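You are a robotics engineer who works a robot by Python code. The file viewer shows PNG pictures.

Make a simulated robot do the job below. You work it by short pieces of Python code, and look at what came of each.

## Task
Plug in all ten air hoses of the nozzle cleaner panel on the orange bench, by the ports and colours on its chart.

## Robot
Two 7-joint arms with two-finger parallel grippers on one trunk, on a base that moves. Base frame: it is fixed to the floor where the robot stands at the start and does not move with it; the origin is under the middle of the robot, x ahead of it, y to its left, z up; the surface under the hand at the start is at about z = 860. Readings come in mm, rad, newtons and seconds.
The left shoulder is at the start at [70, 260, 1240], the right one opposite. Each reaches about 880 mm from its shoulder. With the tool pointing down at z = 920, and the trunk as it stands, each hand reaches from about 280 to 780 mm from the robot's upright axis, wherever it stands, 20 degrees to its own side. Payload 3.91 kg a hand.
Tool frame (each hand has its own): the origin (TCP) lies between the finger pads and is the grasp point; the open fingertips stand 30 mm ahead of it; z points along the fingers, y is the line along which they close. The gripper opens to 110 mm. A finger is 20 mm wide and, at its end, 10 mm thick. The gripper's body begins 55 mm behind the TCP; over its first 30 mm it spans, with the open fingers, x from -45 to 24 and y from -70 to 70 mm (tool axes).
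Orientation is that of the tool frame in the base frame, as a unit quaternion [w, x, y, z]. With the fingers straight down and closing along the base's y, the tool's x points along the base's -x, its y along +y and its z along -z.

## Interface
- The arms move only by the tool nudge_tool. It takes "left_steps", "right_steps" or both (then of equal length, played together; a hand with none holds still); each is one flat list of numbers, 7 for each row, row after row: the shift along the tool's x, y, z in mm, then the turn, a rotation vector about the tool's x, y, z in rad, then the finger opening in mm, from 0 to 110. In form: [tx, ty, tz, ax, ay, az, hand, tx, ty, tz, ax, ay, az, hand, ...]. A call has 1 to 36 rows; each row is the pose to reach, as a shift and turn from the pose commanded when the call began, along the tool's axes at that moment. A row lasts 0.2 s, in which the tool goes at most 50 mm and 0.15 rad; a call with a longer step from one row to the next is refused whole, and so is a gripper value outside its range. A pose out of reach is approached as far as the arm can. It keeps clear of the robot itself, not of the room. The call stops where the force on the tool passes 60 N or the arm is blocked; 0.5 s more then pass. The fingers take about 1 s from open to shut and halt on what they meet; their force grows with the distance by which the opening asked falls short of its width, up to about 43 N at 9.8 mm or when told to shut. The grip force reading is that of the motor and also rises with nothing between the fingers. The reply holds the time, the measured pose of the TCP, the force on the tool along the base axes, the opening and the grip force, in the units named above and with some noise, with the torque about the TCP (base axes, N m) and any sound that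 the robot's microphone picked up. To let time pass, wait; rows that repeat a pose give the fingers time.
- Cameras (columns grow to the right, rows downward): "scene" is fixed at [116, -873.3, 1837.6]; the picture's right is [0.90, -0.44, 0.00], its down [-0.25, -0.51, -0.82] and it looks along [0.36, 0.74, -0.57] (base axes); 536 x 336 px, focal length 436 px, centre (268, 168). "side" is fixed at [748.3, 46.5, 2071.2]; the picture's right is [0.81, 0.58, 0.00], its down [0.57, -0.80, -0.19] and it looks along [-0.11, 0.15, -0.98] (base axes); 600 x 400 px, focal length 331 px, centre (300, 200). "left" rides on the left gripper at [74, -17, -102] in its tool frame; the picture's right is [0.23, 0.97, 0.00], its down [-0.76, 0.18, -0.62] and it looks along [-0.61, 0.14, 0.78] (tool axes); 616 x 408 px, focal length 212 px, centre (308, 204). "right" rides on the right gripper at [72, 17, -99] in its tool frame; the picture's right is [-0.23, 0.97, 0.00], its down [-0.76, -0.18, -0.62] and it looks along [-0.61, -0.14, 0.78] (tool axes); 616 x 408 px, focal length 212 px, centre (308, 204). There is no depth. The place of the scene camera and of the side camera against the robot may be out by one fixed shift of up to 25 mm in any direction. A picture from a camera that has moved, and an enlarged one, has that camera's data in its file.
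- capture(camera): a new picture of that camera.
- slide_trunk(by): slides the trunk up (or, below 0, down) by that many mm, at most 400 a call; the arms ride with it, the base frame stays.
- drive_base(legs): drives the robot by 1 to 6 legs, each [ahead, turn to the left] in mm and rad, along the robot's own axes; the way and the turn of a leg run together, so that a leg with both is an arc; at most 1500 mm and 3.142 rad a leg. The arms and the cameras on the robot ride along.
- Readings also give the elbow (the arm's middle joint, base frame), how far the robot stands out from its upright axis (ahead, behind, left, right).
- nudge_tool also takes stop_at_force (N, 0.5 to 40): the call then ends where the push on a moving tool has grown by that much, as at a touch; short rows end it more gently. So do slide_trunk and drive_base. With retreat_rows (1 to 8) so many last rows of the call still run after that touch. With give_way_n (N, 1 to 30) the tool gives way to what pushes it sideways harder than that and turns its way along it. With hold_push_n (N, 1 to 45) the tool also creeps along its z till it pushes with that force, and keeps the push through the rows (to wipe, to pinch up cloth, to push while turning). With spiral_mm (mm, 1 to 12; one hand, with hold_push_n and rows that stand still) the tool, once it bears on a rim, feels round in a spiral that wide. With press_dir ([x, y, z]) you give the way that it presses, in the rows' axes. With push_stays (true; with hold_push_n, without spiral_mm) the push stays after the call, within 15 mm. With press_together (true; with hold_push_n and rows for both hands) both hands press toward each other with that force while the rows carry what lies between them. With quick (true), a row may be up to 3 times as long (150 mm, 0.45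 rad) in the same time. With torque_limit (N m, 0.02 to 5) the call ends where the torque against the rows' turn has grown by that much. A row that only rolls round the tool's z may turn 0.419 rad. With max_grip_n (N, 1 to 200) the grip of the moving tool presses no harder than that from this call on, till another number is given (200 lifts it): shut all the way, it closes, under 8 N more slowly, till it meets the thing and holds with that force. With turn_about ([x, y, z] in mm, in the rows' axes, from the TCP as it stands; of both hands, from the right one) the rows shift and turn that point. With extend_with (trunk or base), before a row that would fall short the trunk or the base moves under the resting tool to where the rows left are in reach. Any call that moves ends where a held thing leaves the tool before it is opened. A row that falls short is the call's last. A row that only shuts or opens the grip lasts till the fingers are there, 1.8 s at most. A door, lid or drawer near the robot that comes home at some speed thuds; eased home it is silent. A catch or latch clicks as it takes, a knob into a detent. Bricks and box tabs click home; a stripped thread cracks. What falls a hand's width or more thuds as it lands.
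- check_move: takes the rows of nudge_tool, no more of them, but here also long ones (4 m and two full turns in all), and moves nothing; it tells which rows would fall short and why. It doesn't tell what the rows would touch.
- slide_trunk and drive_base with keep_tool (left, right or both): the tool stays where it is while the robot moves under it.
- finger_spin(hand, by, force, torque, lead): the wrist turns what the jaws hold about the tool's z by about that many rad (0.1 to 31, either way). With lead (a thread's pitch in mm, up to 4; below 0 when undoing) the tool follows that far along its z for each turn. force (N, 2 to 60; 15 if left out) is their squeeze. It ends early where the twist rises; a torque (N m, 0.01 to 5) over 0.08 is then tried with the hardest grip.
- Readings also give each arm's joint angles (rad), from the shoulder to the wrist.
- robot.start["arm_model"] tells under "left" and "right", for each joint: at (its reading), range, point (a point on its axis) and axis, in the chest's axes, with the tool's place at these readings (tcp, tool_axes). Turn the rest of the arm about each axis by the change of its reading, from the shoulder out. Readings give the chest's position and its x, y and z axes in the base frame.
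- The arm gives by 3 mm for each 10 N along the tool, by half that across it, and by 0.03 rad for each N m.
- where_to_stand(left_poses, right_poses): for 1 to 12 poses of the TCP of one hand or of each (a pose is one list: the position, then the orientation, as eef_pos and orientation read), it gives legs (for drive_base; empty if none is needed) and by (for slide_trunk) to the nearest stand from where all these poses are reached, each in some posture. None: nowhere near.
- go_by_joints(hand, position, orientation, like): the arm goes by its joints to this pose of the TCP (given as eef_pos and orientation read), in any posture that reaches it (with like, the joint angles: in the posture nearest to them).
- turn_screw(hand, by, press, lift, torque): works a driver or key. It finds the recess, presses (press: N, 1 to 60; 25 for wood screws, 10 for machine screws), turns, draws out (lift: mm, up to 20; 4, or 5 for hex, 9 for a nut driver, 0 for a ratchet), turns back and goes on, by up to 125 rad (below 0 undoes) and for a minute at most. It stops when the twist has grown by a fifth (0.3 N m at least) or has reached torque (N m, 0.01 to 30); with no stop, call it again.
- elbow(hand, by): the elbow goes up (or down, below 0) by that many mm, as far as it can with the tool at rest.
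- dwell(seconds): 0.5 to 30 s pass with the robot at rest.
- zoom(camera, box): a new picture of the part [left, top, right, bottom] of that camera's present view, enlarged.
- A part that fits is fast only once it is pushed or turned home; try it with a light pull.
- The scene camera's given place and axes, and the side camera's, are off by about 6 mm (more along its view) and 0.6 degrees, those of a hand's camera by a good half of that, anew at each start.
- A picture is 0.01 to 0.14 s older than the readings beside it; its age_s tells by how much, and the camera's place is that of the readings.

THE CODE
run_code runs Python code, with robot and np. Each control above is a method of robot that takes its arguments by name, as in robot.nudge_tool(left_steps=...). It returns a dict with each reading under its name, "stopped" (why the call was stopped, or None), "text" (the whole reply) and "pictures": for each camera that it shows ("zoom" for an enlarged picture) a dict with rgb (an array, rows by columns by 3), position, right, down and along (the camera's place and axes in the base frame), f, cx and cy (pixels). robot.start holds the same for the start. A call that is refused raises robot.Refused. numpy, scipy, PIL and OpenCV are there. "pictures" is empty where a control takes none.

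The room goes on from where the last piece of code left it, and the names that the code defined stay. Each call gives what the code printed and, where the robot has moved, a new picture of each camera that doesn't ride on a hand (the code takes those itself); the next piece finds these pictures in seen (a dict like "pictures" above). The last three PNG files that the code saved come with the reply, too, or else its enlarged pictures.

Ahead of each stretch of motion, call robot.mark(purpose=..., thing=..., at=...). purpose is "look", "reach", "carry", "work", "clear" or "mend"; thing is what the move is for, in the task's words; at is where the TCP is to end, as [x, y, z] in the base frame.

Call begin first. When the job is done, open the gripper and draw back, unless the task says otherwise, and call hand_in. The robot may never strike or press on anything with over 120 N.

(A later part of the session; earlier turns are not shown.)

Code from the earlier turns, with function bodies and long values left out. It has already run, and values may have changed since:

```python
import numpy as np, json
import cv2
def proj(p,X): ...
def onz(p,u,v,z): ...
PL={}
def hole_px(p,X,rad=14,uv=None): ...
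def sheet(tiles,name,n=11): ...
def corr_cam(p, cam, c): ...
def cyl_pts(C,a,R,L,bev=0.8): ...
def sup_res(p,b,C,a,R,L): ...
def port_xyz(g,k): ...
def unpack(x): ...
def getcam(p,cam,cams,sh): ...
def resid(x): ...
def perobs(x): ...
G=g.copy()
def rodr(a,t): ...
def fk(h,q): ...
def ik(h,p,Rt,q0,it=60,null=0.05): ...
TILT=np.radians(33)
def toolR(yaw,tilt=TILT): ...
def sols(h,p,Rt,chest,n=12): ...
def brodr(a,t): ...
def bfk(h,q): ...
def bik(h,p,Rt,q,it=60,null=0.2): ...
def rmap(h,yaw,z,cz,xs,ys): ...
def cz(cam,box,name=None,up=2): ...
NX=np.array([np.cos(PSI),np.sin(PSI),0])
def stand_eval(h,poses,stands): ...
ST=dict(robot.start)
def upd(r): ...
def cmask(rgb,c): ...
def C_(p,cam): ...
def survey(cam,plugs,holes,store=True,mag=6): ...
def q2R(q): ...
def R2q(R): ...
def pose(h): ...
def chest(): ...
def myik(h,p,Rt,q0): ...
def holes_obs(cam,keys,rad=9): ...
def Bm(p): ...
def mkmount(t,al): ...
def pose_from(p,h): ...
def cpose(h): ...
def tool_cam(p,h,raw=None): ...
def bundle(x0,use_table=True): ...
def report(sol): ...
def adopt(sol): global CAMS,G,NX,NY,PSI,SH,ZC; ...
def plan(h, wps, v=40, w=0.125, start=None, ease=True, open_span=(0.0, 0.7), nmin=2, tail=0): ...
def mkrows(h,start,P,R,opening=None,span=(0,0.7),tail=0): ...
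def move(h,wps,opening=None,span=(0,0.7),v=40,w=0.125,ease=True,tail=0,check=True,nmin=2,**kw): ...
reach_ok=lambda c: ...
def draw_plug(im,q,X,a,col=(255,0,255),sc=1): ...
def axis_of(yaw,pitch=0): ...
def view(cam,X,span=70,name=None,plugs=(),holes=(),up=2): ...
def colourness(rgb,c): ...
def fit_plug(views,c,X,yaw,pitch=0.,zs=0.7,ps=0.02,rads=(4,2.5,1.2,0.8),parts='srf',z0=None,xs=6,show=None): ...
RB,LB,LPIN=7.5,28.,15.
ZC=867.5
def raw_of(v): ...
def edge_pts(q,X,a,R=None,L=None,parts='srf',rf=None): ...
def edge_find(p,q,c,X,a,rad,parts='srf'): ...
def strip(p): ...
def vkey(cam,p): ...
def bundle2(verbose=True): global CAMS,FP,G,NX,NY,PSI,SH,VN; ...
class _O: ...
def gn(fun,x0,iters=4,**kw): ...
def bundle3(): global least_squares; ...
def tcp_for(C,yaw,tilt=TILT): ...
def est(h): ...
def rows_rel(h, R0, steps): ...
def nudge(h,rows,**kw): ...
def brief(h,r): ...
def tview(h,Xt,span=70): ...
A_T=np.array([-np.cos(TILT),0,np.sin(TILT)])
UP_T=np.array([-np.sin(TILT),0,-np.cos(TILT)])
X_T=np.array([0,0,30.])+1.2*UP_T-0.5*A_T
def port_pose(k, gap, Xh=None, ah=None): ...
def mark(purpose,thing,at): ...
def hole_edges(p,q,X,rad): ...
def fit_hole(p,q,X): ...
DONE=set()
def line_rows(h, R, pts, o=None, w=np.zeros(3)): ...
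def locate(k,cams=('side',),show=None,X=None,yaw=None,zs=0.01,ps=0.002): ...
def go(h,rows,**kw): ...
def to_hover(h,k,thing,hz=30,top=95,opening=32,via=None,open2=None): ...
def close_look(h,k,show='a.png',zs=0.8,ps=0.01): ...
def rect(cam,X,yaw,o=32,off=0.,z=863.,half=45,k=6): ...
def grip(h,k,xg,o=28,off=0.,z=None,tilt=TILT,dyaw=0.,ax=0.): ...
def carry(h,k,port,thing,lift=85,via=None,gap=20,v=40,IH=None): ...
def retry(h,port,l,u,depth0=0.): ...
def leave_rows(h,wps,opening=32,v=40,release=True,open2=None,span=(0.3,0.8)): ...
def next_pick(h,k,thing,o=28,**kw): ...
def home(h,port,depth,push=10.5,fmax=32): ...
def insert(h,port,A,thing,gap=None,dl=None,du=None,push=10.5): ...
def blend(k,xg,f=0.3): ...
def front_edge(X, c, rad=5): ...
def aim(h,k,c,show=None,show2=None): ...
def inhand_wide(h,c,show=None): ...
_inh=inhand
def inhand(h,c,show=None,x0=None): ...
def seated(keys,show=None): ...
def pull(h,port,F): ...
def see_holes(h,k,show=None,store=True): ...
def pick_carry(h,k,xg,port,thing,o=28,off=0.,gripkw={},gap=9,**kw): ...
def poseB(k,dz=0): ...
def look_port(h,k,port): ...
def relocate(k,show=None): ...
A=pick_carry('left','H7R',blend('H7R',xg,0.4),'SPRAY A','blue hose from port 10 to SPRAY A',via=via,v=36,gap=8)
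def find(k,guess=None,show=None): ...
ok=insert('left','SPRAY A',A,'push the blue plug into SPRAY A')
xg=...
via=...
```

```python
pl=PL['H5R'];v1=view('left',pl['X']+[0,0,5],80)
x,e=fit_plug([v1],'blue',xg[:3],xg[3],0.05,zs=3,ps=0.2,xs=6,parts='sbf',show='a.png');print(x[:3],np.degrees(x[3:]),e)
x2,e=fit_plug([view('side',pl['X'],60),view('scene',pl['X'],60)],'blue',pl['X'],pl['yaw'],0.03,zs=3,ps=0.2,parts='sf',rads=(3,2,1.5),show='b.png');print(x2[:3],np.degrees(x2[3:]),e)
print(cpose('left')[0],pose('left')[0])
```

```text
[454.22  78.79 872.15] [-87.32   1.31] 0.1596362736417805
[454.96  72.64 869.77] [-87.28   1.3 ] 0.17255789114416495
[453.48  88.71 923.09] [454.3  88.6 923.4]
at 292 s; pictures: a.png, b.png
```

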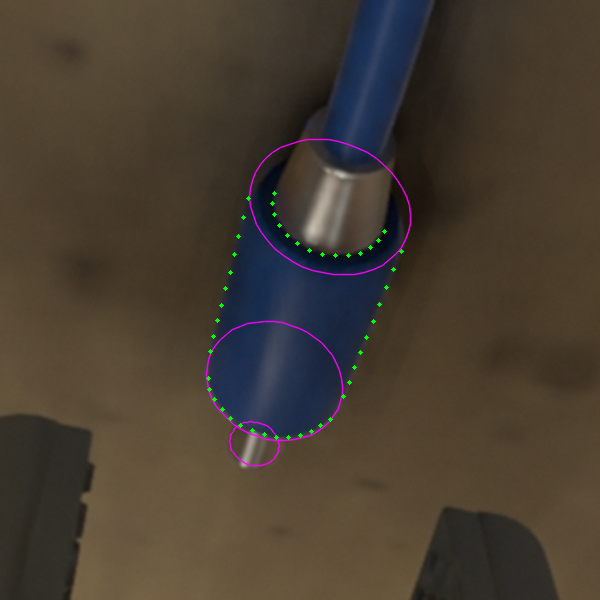

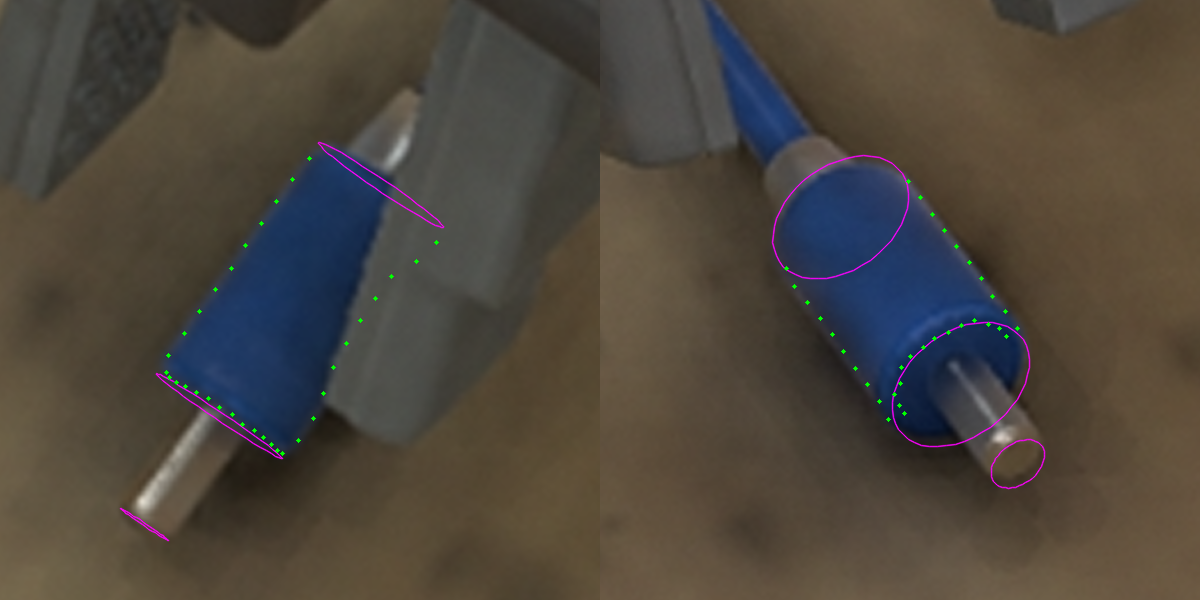

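```python
via=[(np.array([460,112,985.]),toolR(-1.42)),(np.array([505,185,1080.]),toolR(-0.98)),(np.array([615,232,1100.]),toolR(-0.28))]
xb=np.array([454.4,74.6,868.3,np.radians(-87.3),0])
A=pick_carry('left','H5R',xb,'FLAP A','blue hose from port 6 to FLAP A',gripkw=dict(z=868.3),via=via,v=30,gap=10)
```

```text
t=293.7 pos=[452.3, 90.9, 890.6] F=[1.2, -0.1, -0.5] T=[0.01, 0.01, 0.0] open=28.4 grip=0.1 q=[0.901, 0.792, -1.606, 1.902, -0.586, -0.374, 1.037]
  t=294.5 pos=[452.4, 91.0, 890.5] F=[-0.4, 0.0, 0.1] T=[-0.01, 0.02, 0.02] open=14.5 grip=43.3 q=[0.901, 0.792, -1.606, 1.902, -0.588, -0.374, 1.037]
   > left_mean force: [-0.18, -0.03, -0.12]
   > right_mean force: [-0.11, -0.14, -0.07]
  in hand: axial 2.0 up 0.9 side -0.1 pitch(down+) -4.1 yaw 0.2 cost 4.2 -> wide
  in hand: axial 2.9 up 0.5 side 0.0 pitch(down+) -4.1 yaw 0.2 cost 4.6
GRIP?
at 295 s; pictures: scene, side, a.png
```

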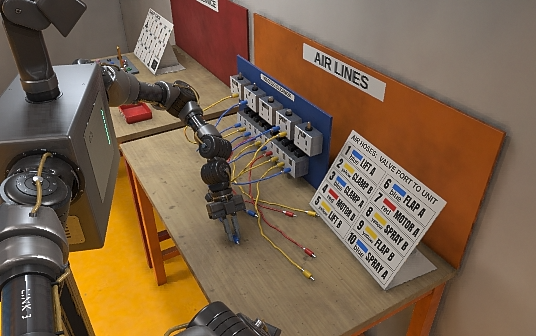

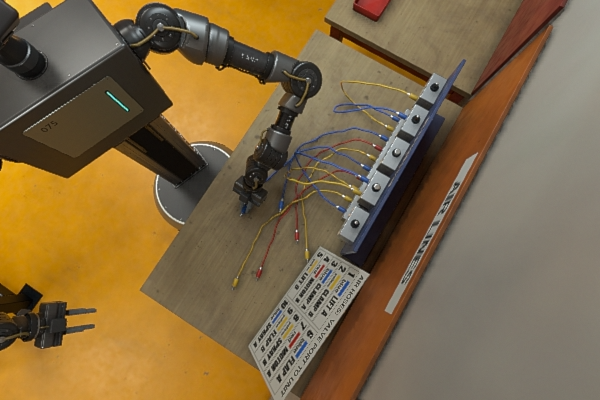

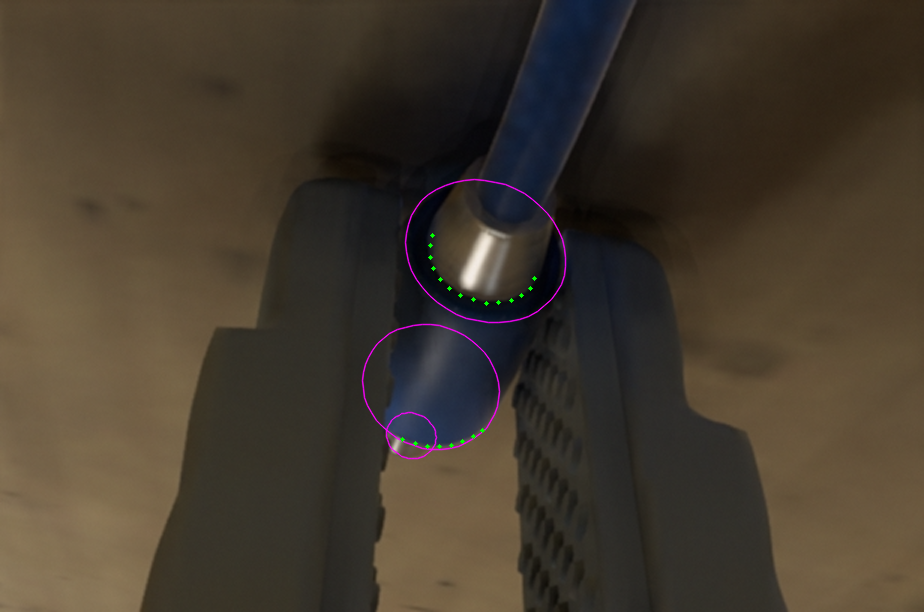

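```python
def pick_carry(h,k,xg,port,thing,o=28,off=0.,gripkw={},gap=9,**kw):
    IH=grip(h,k,xg,o=o,off=off,**gripkw)
    if IH is None or not 12.5<ST[h+'_opening']<15.2: print('GRIP?');return None
    carry(h,k,port,thing,gap=gap,IH=IH,**kw)
    return look_port(h,k,port)
IH=_inh('left','blue')
carry('left','H5R','FLAP A','blue hose from port 6 to FLAP A',gap=10,IH=IH,via=via,v=30)
A=look_port('left','H5R','FLAP A')
```

```text
in hand: axial 2.1 up 0.9 side -0.1 pitch(down+) -4.1 yaw 0.2 cost 3.5
  t=299.0 pos=[713.3, 239.2, 1071.6] F=[0.2, 0.8, 0.5] T=[0.0, -0.02, 0.0] open=14.5 grip=42.7 q=[1.461, 0.792, -1.613, 1.616, -1.229, -0.545, 2.67]
  in hand: axial 1.9 up 0.8 side -0.0 pitch(down+) -4.3 yaw 0.6 cost 1.8
  holes [('FLAP A', -0.9, -0.2, 3.72, 15), ('FLAP B', -0.6, -0.1, 3.68, 48)]
  gap hand 10.7 top 11.4 (9.6) -> ahead 11.3 left -0.4 up -2.2; plug yaw off -0.5 pitch up 0.4; holes 2
at 299 s; pictures: scene, side, a.png, c.png
```

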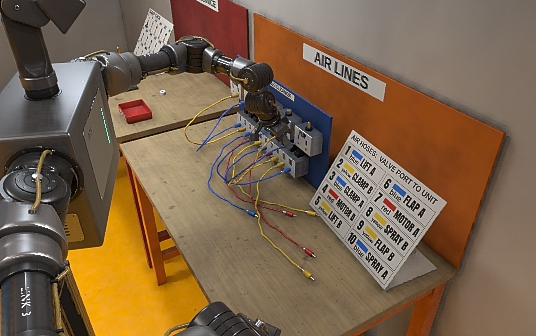

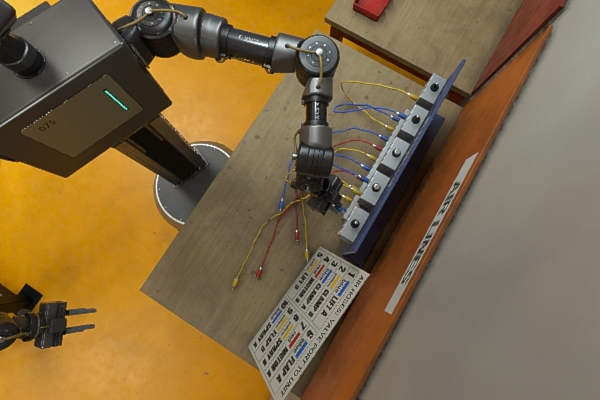

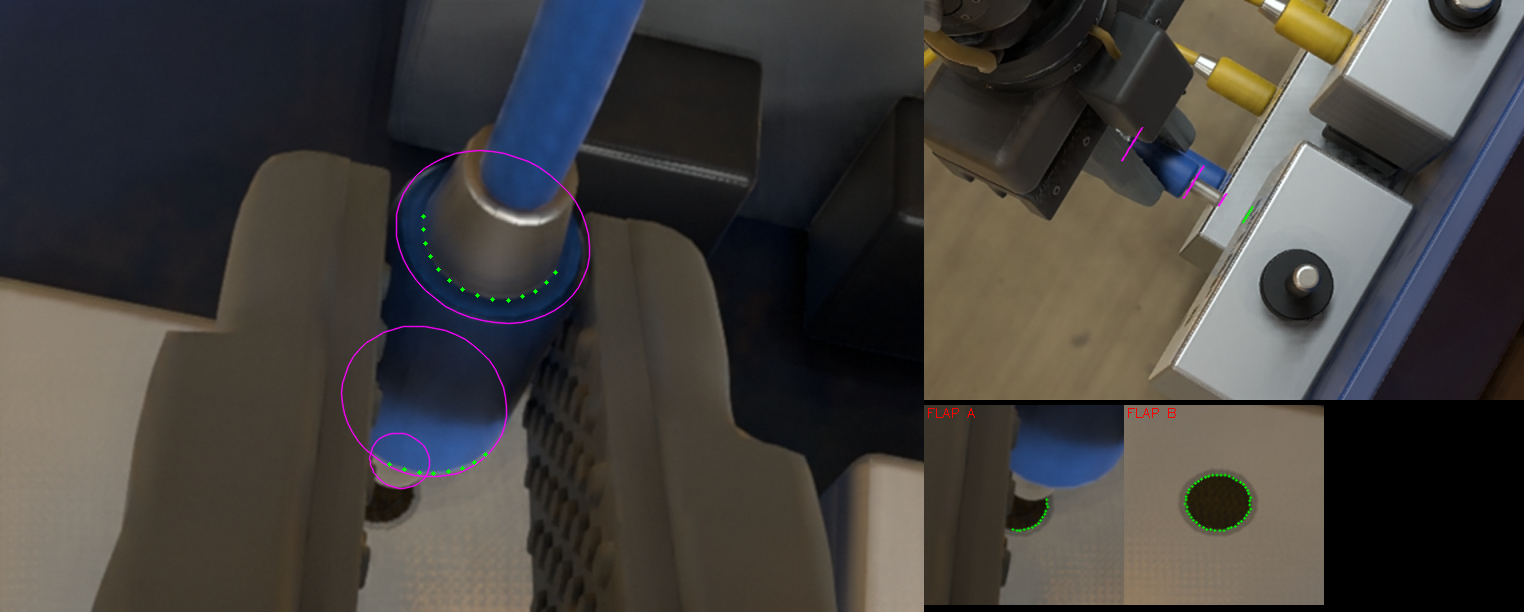

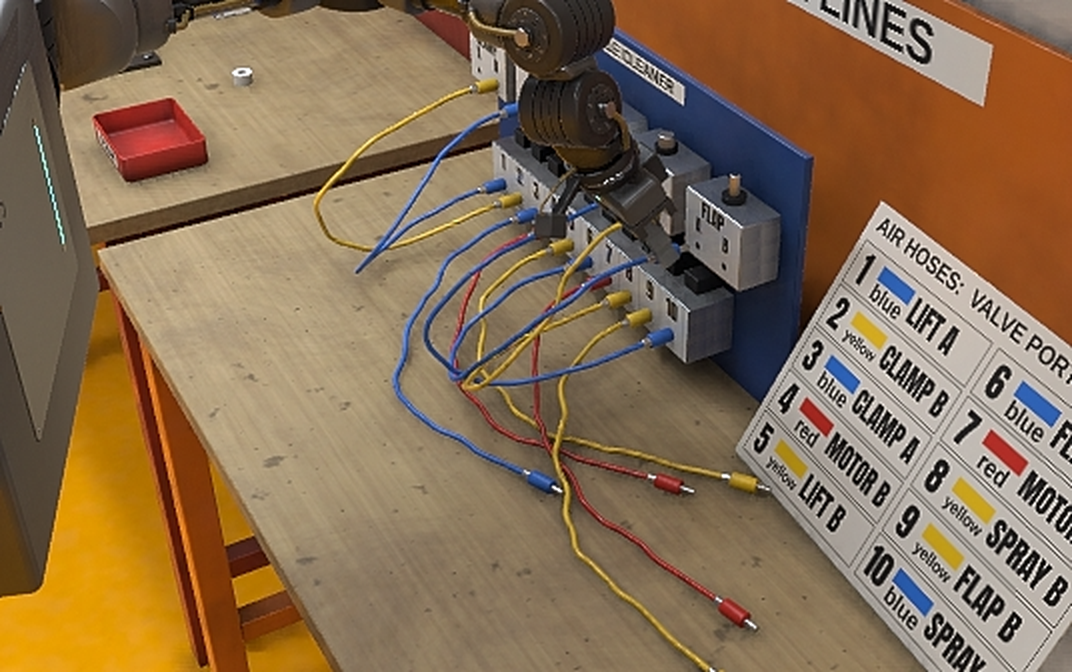

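```python
ok=insert('left','FLAP A',A,'push the blue plug into FLAP A')
print(ok)
```

```text
t=301.0 pos=[729.8, 240.9, 1072.0] F=[-3.8, 1.8, 0.6] T=[0.05, 0.09, 0.07] open=14.5 grip=43.3 q=[1.494, 0.77, -1.656, 1.539, -1.189, -0.499, 2.623]
  depth 5.4 F -3.7 side 2.1
  t=302.7 pos=[739.2, 241.1, 1072.5] F=[-21.1, -1.2, -2.2] T=[-0.05, 0.45, 0.07] open=14.5 grip=43.0 q=[1.492, 0.749, -1.651, 1.461, -1.176, -0.459, 2.564]
   > heard: snap
  pressed 9.5 F -21.1 snap True
  t=304.0 pos=[739.4, 241.3, 1071.7] F=[3.2, 0.0, -1.7] T=[0.02, -0.06, 0.05] open=14.5 grip=42.8 q=[1.489, 0.764, -1.646, 1.51, -1.18, -0.497, 2.597]
  pulled F 3.2 came -0.2
True
at 304 s; pictures: scene, side
```

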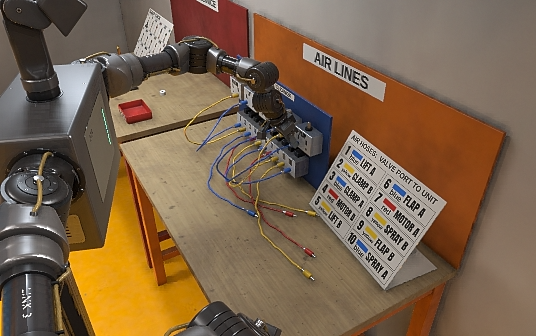

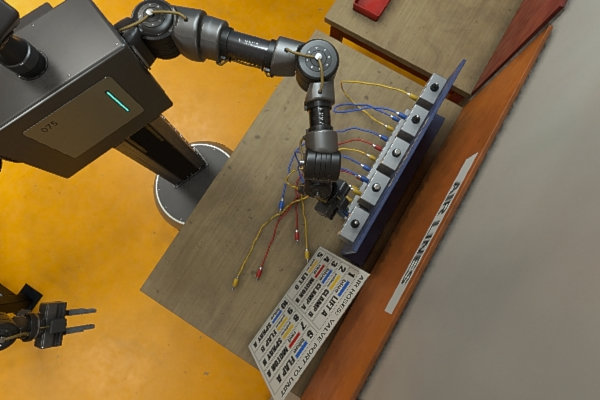

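```python
import inspect
print(find('H6R'),PL['H6R'])
cz('side',[220,110,380,300],'a.png');cz('scene',[180,90,340,290],'b.png')
```

```text
  H6R at [552.37 165.08 867.5 ] yaw [-63.8  -0. ] moved 0.0 e 0.11
True {'c': 'blue', 'X': array([552.37, 165.08, 867.5 ]), 'yaw': np.float64(-1.1135147673631727), 'X0': array([541.84, 168.91, 867.5 ]), 'yaw0': np.float64(-1.446930949543306), 'moved': True}
at 304 s; pictures: a.png, b.png
```

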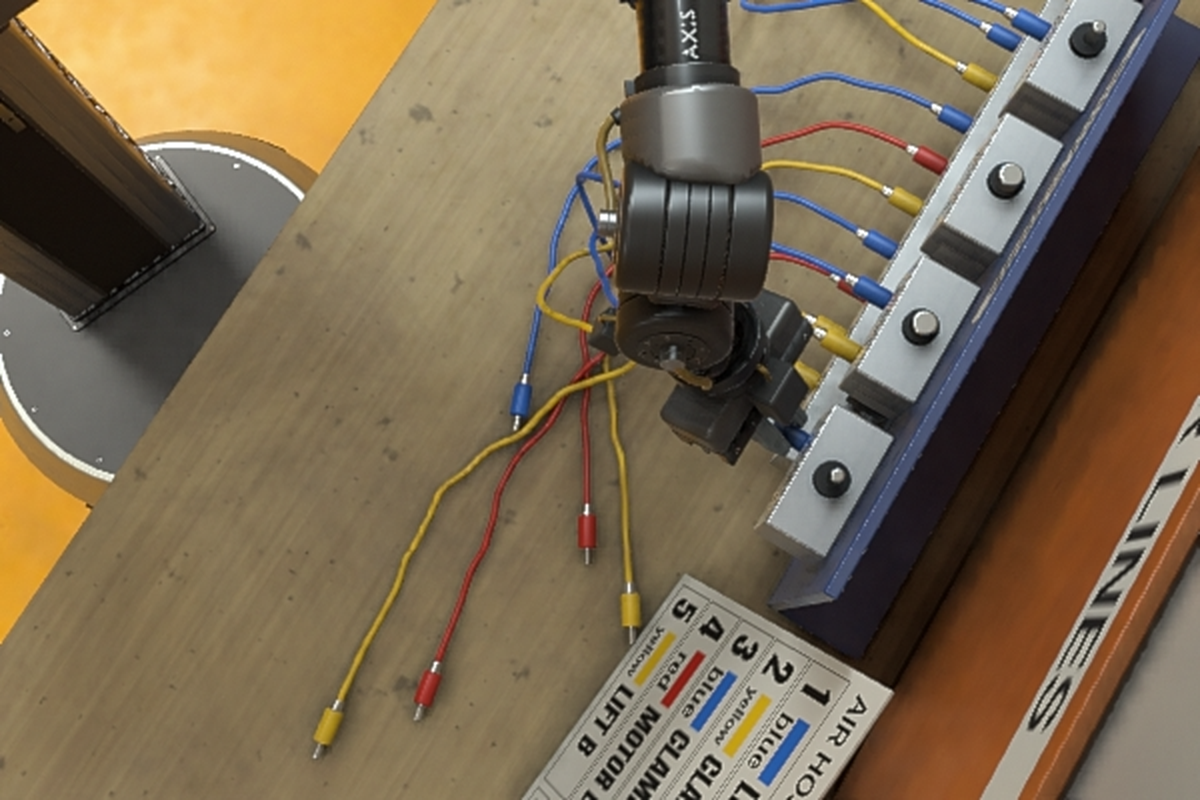

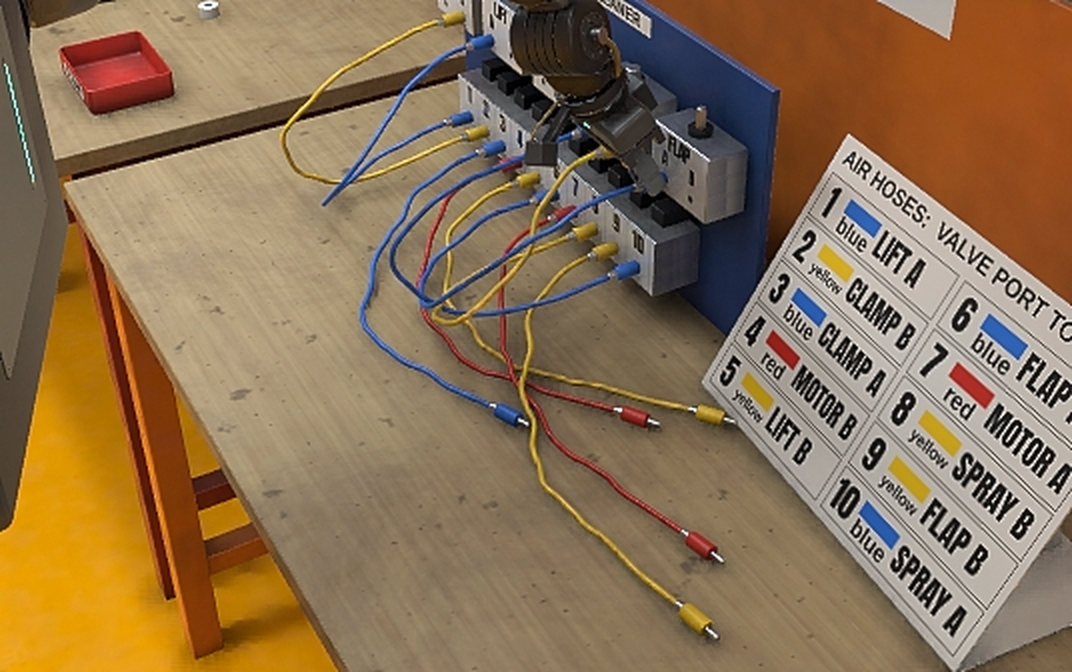

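```python
xg=next_pick('left','H6R','blue plug of hose 3',via=[(np.array([610,185,1100.]),toolR(-0.45)),(np.array([545,160,1030.]),toolR(-0.85))],o=28)
cz('scene',[170,80,340,280],'c.png')
```

```text
t=308.1 pos=[544.5, 179.4, 920.1] F=[1.2, 0.9, 0.3] T=[-0.01, -0.01, -0.01] open=32.3 grip=0.0 q=[1.052, 0.977, -1.726, 1.873, -0.454, -0.351, 1.292]
  H6R close: along -4.1 across -0.6 up 0.5 yaw -0.3 pitch -0.6 e 0.39
at 308 s; pictures: scene, side, a.png, b.png, c.png
```

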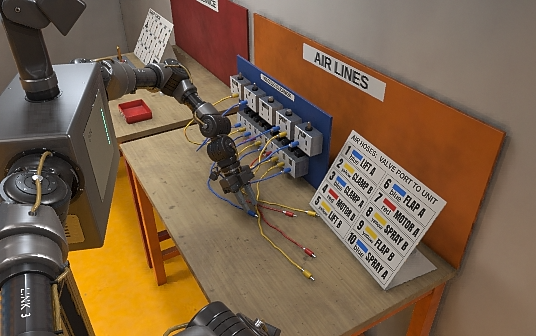

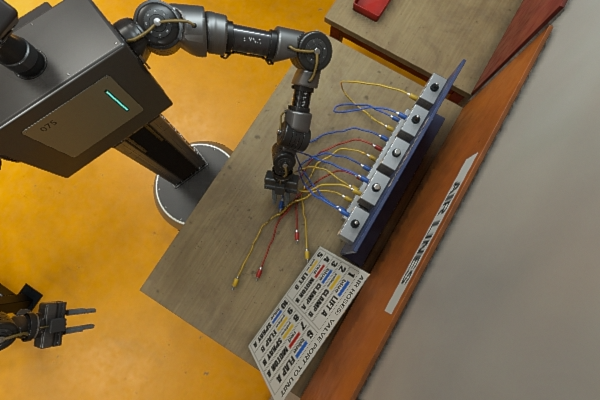

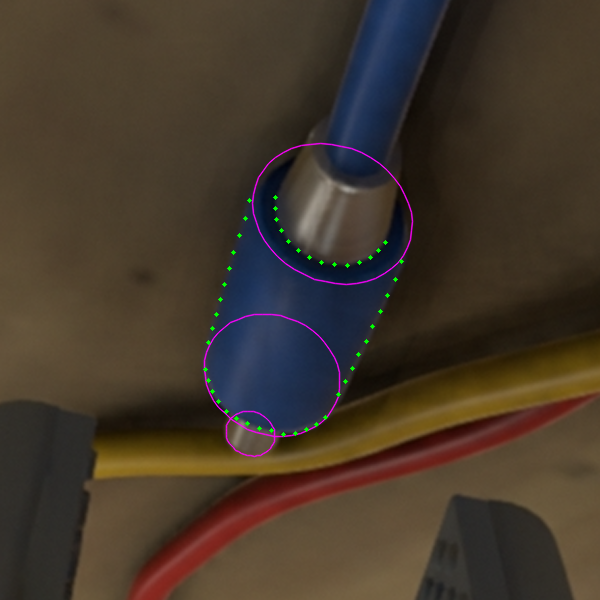

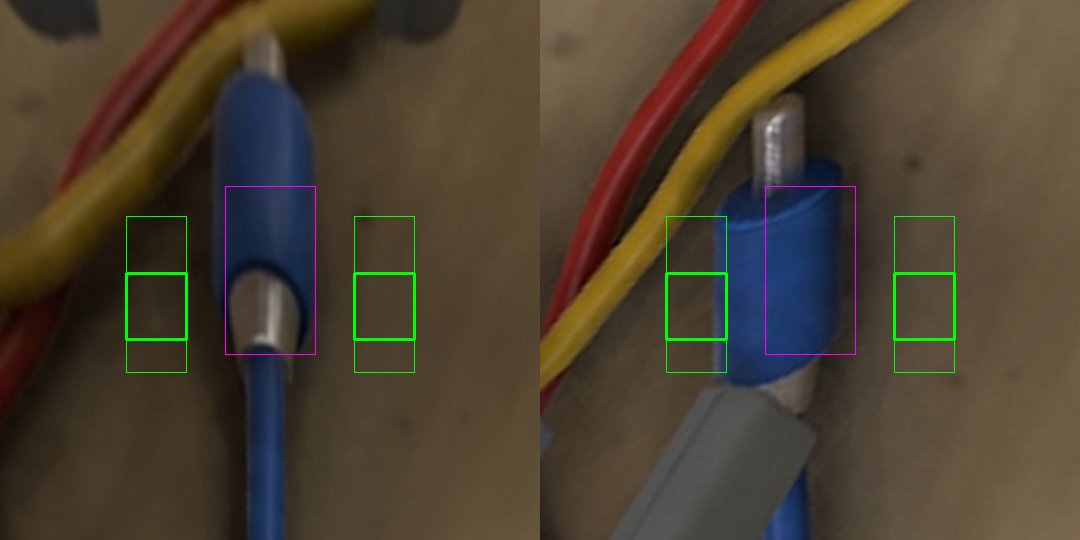

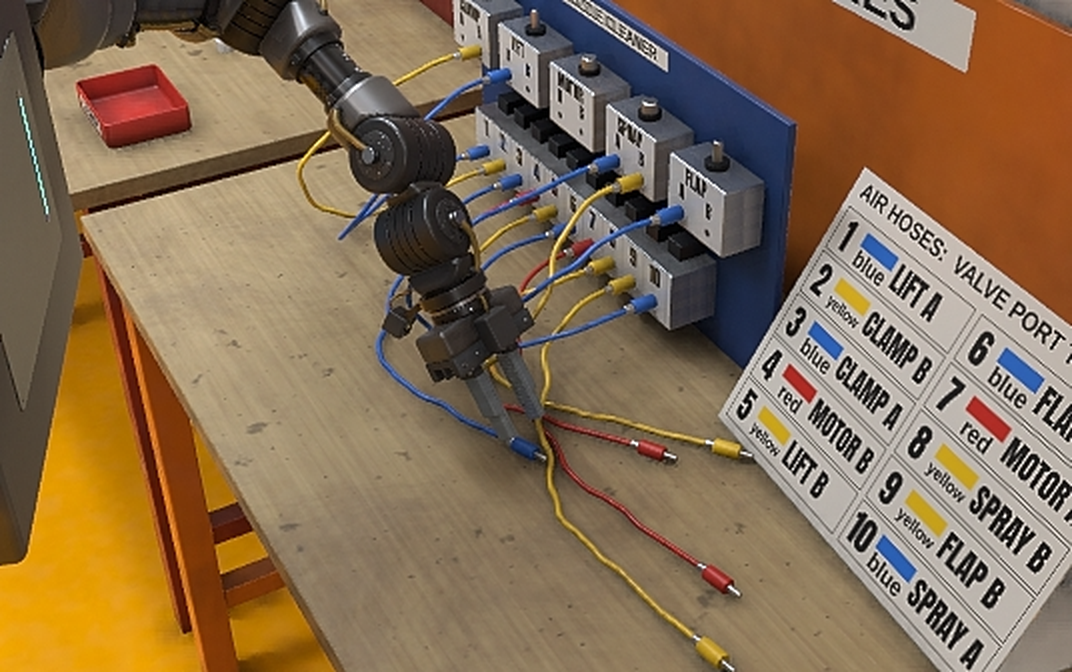

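```python
IH=grip('left','H6R',blend('H6R',xg,0.4),o=27)
print(IH, ST['left_opening'])
cz('scene',[190,120,310,240],'b.png');cz('side',[250,130,350,230],'c.png')
```

```text
t=310.0 pos=[546.1, 180.1, 894.5] F=[0.3, -0.9, 0.5] T=[0.03, 0.0, 0.01] open=27.6 grip=0.4 q=[0.997, 0.949, -1.728, 1.798, -0.391, -0.323, 1.237]
  t=310.8 pos=[545.7, 180.7, 892.1] F=[-0.7, 1.0, 0.2] T=[-0.01, 0.0, 0.0] open=13.4 grip=43.3 q=[0.995, 0.948, -1.728, 1.796, -0.389, -0.323, 1.236]
   > left_mean force: [0.07, -0.01, 0.42]
   > right_mean force: [-0.25, 0.1, -0.17]
  in hand: axial 0.6 up -1.7 side 0.0 pitch(down+) -0.3 yaw -0.9 cost 7.1 -> wide
  in hand: axial 1.2 up -4.3 side -0.2 pitch(down+) -14.9 yaw -0.8 cost 6.0
(array([ 1.11, -0.23, 32.93]), array([-0.95,  0.01,  0.31]), array([ 1.16, -4.27, -0.23, -0.26, -0.01])) 13.4
at 311 s; pictures: scene, side, a.png, b.png, c.png
```

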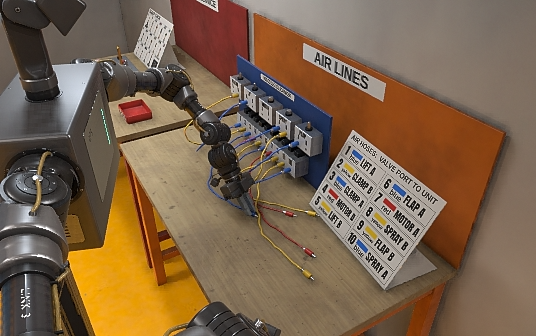

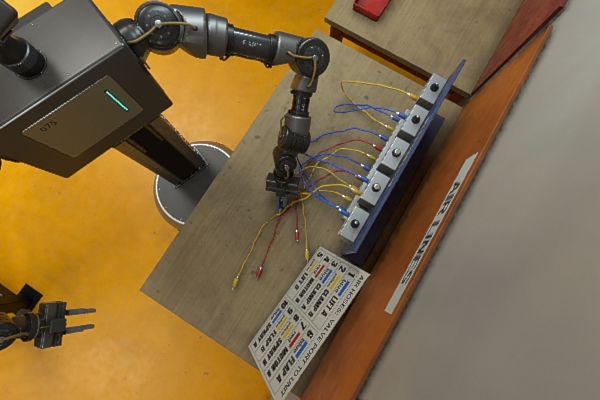

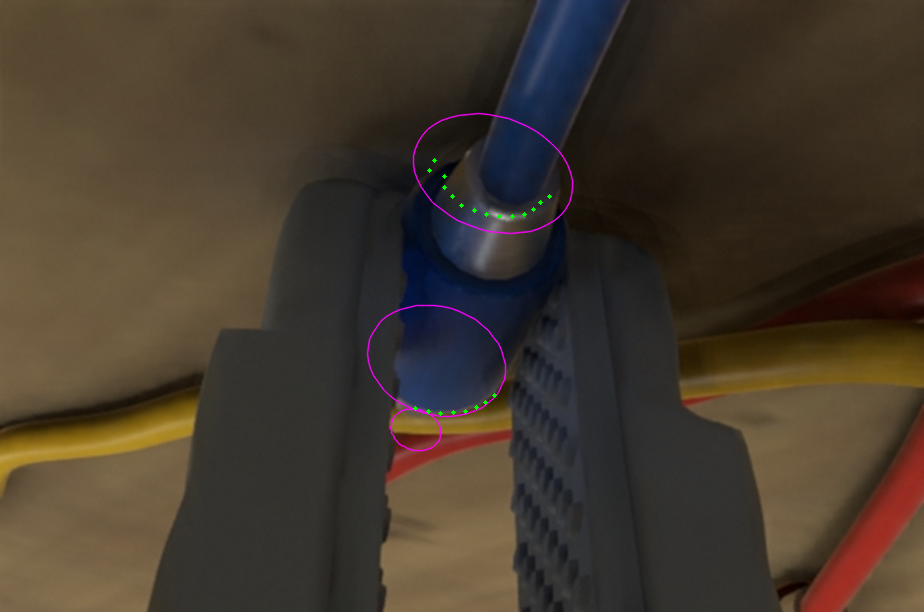

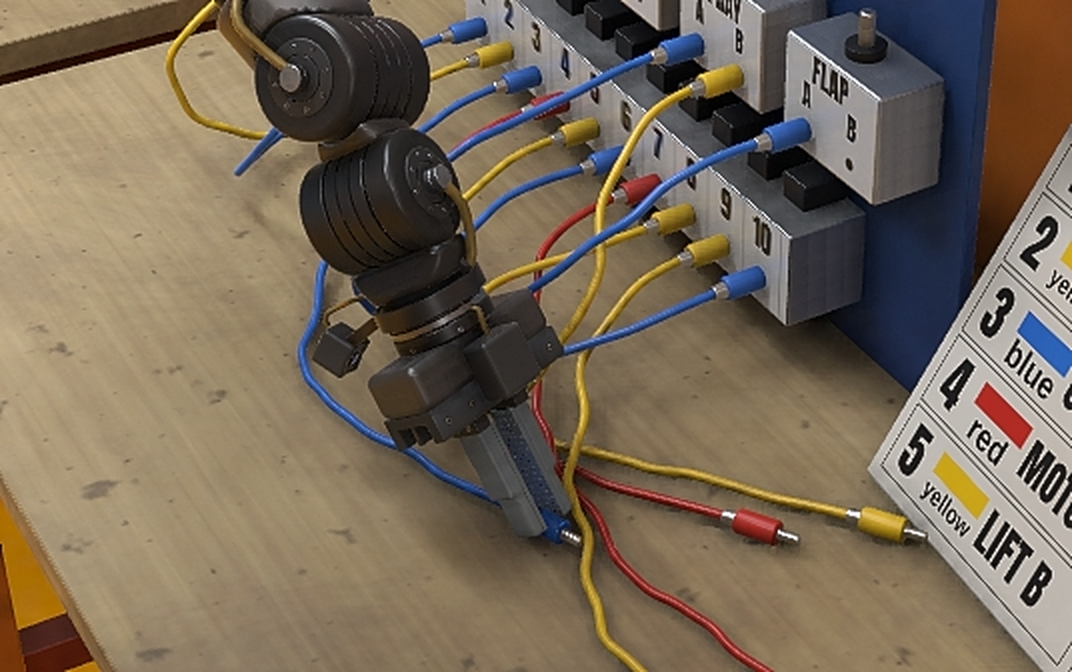

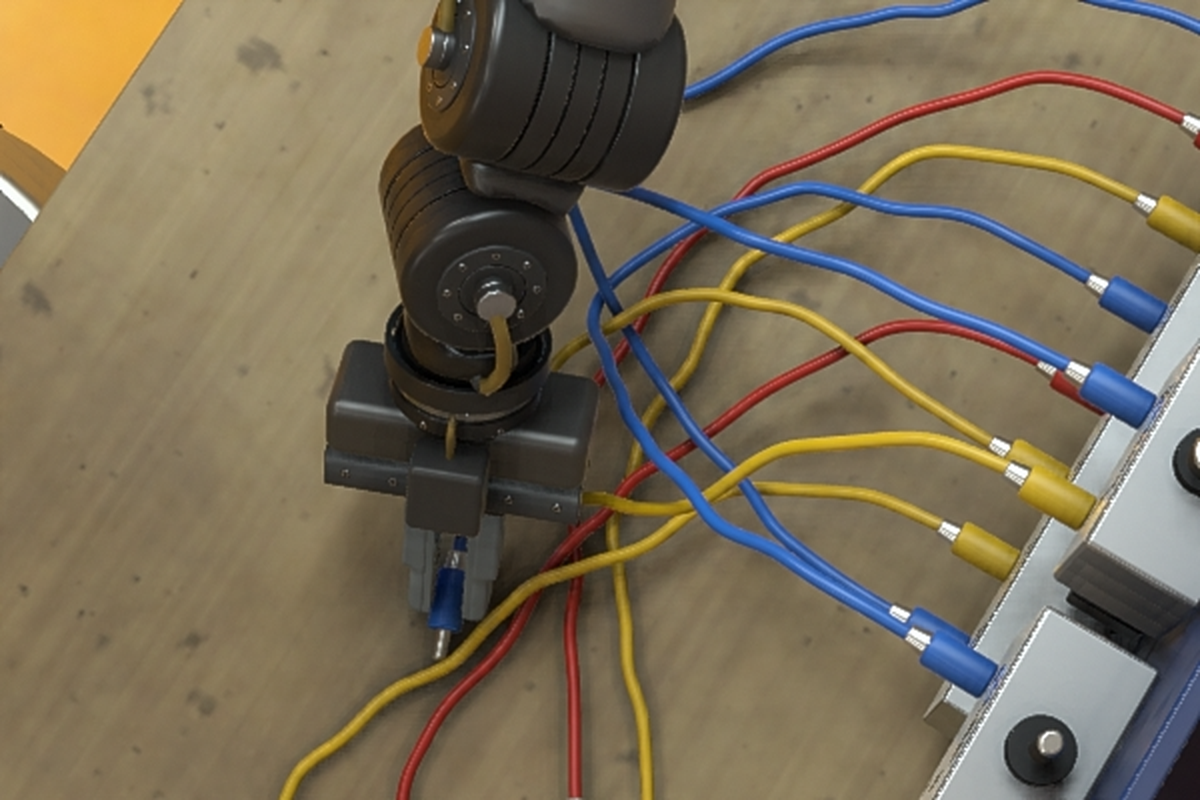

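```python
print(port_xyz(G,'CLAMP A'),port_xyz(G,'CLAMP B'),port_xyz(G,'LIFT A'),port_xyz(G,'3'),port_xyz(G,'9'),port_xyz(G,'FLAP B'))
```

```text
[ 730.97  744.97 1046.67] [ 734.49  697.2  1046.67] [ 740.22  619.47 1046.67] [733.25 578.93 921.84] [752.63 315.96 921.84] [ 771.48  195.19 1046.67]
at 311 s; pictures: none, as the robot has not moved
```

```python
y=np.array([0.6,-1.0,0,0,0]);IH=(X_T+A_T*y[0]+UP_T*y[1],axis_of(np.pi,TILT),y)
r=carry('left','H6R','CLAMP A','blue plug of hose 3 to CLAMP A',gap=10,IH=IH,v=36,
  via=[(np.array([490,215,985.]),toolR(-1.0)),(np.array([450,430,1050.]),toolR(-0.65)),(np.array([490,640,1100.]),toolR(-0.3)),(np.array([600,728,1092.]),toolR(-0.02))])
A=look_port('left','H6R','CLAMP A')
```

```text
t=316.3 pos=[676.9, 741.0, 1074.3] F=[0.2, -0.4, -1.1] T=[-0.03, 0.0, 0.01] open=13.4 grip=42.9 q=[1.215, 1.419, -1.45, 0.855, -0.784, 0.197, 1.461]
  in hand: axial 1.1 up -2.0 side 0.0 pitch(down+) -0.4 yaw 0.0 cost 0.8
  holes [('CLAMP A', -0.4, 0.1, 3.73, 14), ('LIFT B', 0.8, -0.0, 3.68, 48)]
  gap hand 9.1 top 10.3 (21.1) -> ahead 10.1 left 0.7 up -2.9; plug yaw off 0.1 pitch up 0.3; holes 2
at 316 s; pictures: scene, side, a.png, c.png
```

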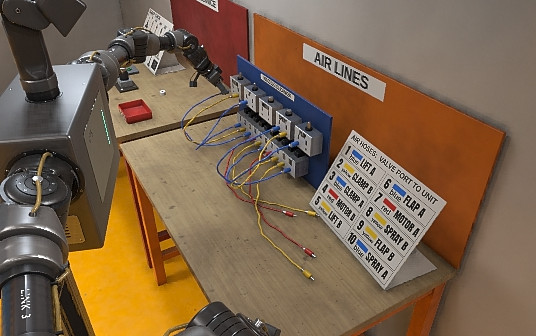

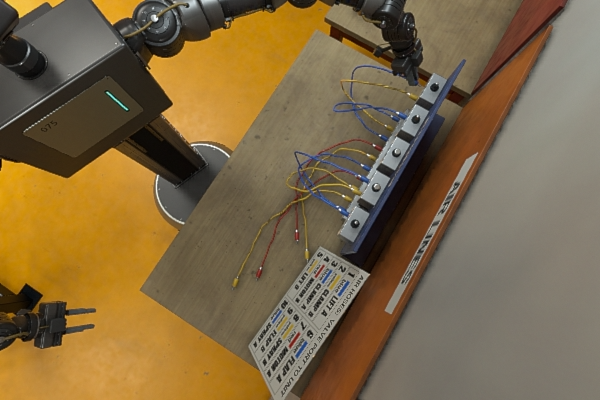

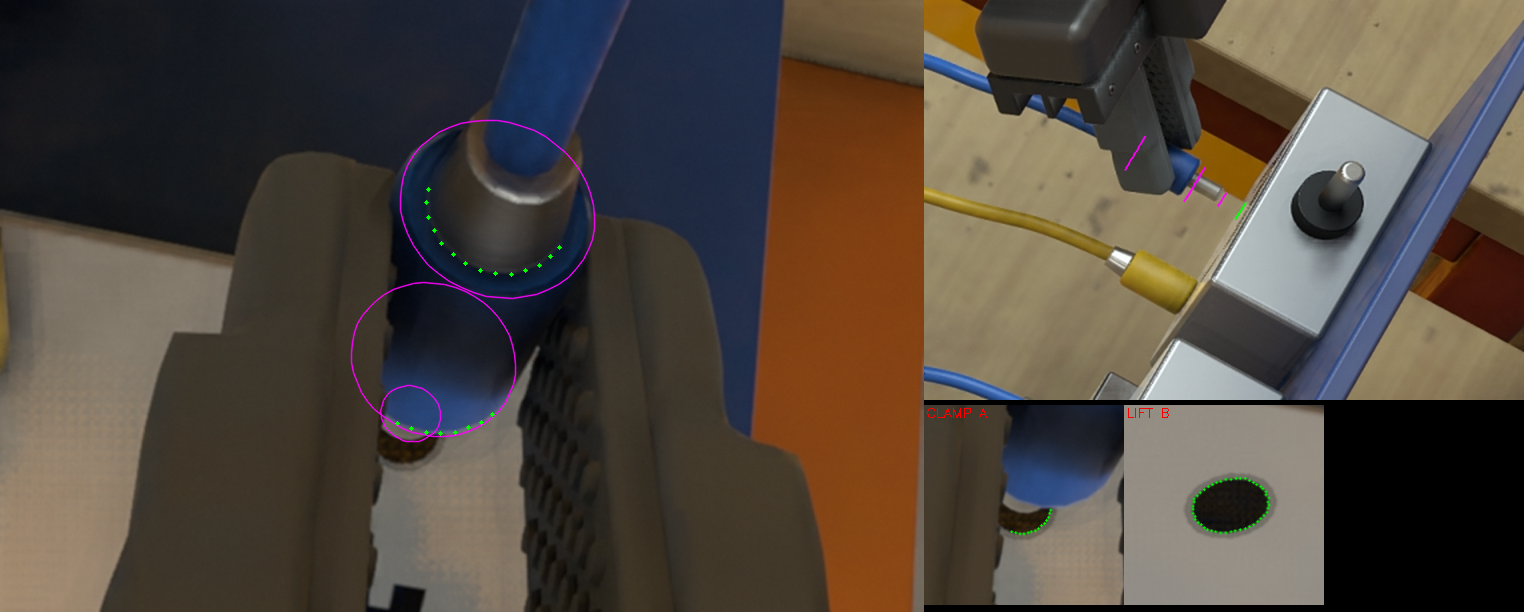

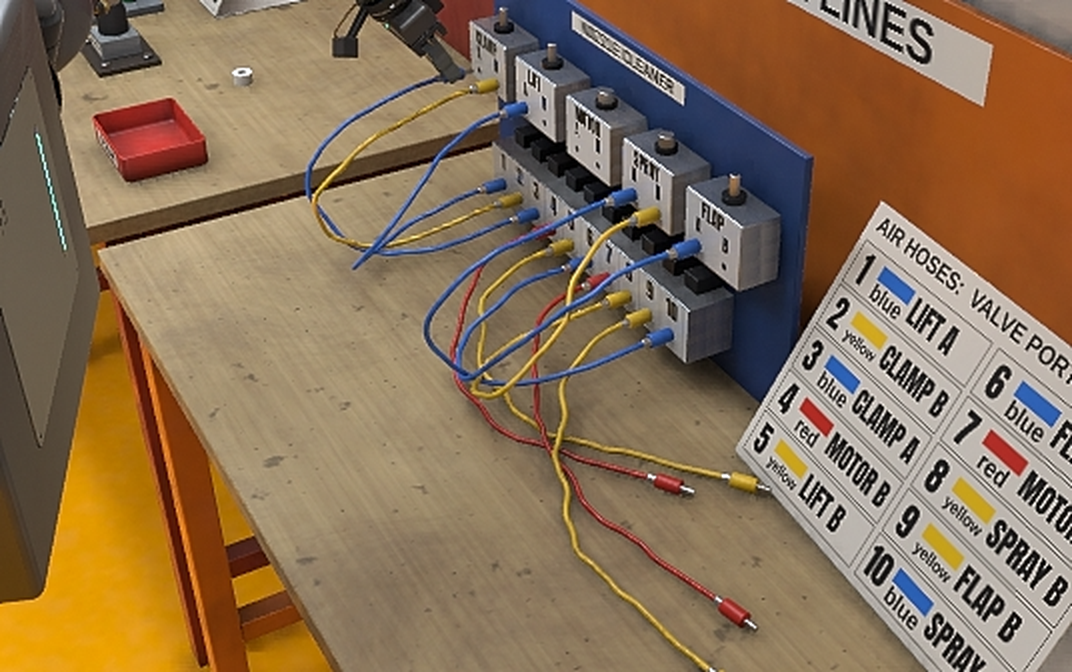

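```python
D0=set(DONE)
DONE.add('LIFT B')
for i in range(3): A2=aim('left','CLAMP A','blue')
DONE.clear();DONE.update(D0)
for i in range(2): A=aim('left','CLAMP A','blue')
Xc=A['t']+A['R']@A['Xh'];XB=port_xyz(G,'CLAMP B')-NX*LB/2
view('side',0.5*(A['tip']+XB),75,'b.png',[(Xc,A['a']),(XB,NX)],[port_xyz(G,'CLAMP A')],up=2)
print(Xc,A['tip'],port_xyz(G,'CLAMP A'))
```

```text
in hand: axial 1.1 up -2.0 side 0.0 pitch(down+) -0.4 yaw -0.0 cost 0.8
  holes [('CLAMP A', -0.4, 0.1, 3.71, 14)]
  gap hand 8.2 top 10.4 (20.3) -> ahead 10.0 left 0.6 up -2.8; plug yaw off 0.1 pitch up 0.3; holes 1
  in hand: axial 1.1 up -2.0 side 0.0 pitch(down+) -0.4 yaw -0.0 cost 0.7
  holes [('CLAMP A', -0.4, 0.1, 3.71, 14)]
  gap hand 8.1 top 10.3 (21.1) -> ahead 10.0 left 0.6 up -2.8; plug yaw off 0.1 pitch up 0.3; holes 1
  in hand: axial 1.1 up -2.0 side 0.0 pitch(down+) -0.4 yaw 0.0 cost 0.9
  holes [('CLAMP A', -0.4, 0.1, 3.73, 14)]
  gap hand 8.2 top 10.4 (20.3) -> ahead 10.1 left 0.6 up -2.9; plug yaw off 0.1 pitch up 0.3; holes 1
  in hand: axial 1.1 up -2.0 side 0.0 pitch(down+) -0.4 yaw -0.0 cost 0.9
  holes [('CLAMP A', -0.4, 0.1, 3.71, 14), ('LIFT B', 0.8, -0.0, 3.67, 48)]
  gap hand 9.1 top 10.4 (20.2) -> ahead 10.2 left 0.7 up -2.9; plug yaw off 0.1 pitch up 0.3; holes 2
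  in hand: axial 1.0 up -2.0 side 0.0 pitch(down+) -0.4 yaw -0.0 cost 1.0
  holes [('CLAMP A', -0.4, 0.1, 3.72, 14), ('LIFT B', 0.8, -0.0, 3.67, 48)]
  gap hand 9.2 top 10.4 (20.3) -> ahead 10.2 left 0.7 up -2.9; plug yaw off 0.1 pitch up 0.3; holes 2
[ 694.98  741.44 1048.61] [ 722.9   743.56 1048.76] [ 730.97  744.97 1046.67]
at 316 s; pictures: b.png
```

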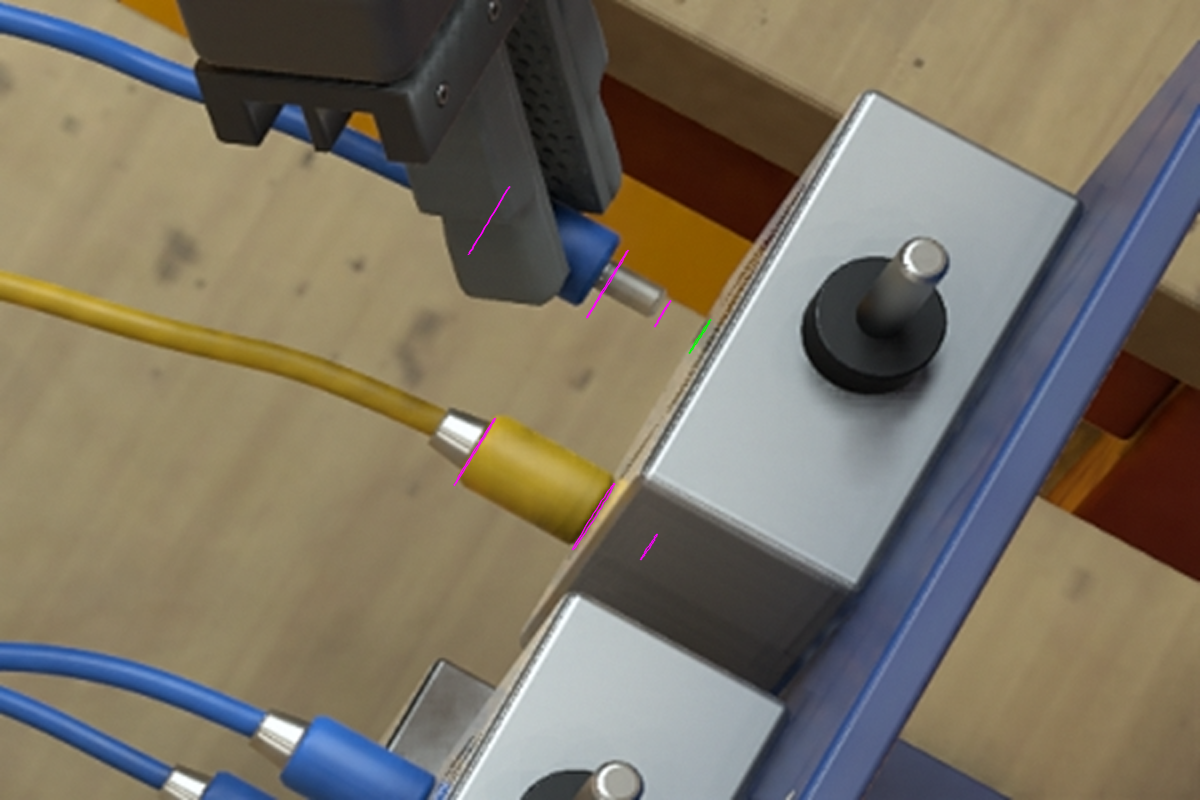

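```python
ok=insert('left','CLAMP A',A,'push the blue plug into CLAMP A')
print(ok)
print(find('H4R'),PL['H4R'])
cz('side',[215,130,375,300],'a.png');cz('scene',[180,90,340,290],'b.png')
```

```text
t=318.2 pos=[692.2, 742.4, 1072.8] F=[-4.0, 1.0, 2.1] T=[0.02, -0.04, 0.07] open=13.4 grip=42.5 q=[1.241, 1.349, -1.461, 0.726, -0.805, 0.229, 1.407]
  depth 4.5 F -3.9 side 1.3
  t=319.9 pos=[700.6, 742.6, 1073.8] F=[-18.0, -5.5, -0.4] T=[-0.15, 0.35, -0.14] open=13.4 grip=42.6 q=[1.312, 1.237, -1.532, 0.497, -0.855, 0.316, 1.318]
   > heard: snap
  pressed 9.0 F -18.4 snap True
  t=321.2 pos=[701.0, 743.2, 1072.7] F=[3.6, 1.6, 3.5] T=[0.01, -0.22, 0.07] open=13.4 grip=43.1 q=[1.251, 1.312, -1.459, 0.648, -0.813, 0.25, 1.37]
  pulled F 3.7 came -0.1
True
  H4R at [ 585.13 -150.99  867.5 ] yaw [-76.74   0.  ] moved 0.6 e 0.14
True {'c': 'yellow', 'X': array([ 585.13, -150.99,  867.5 ]), 'yaw': np.float64(-1.3393233906810833), 'X0': array([ 610.02, -253.3 ,  867.5 ]), 'yaw0': np.float64(-1.494856583504153), 'moved': True}
at 321 s; pictures: scene, side, a.png, b.png
```

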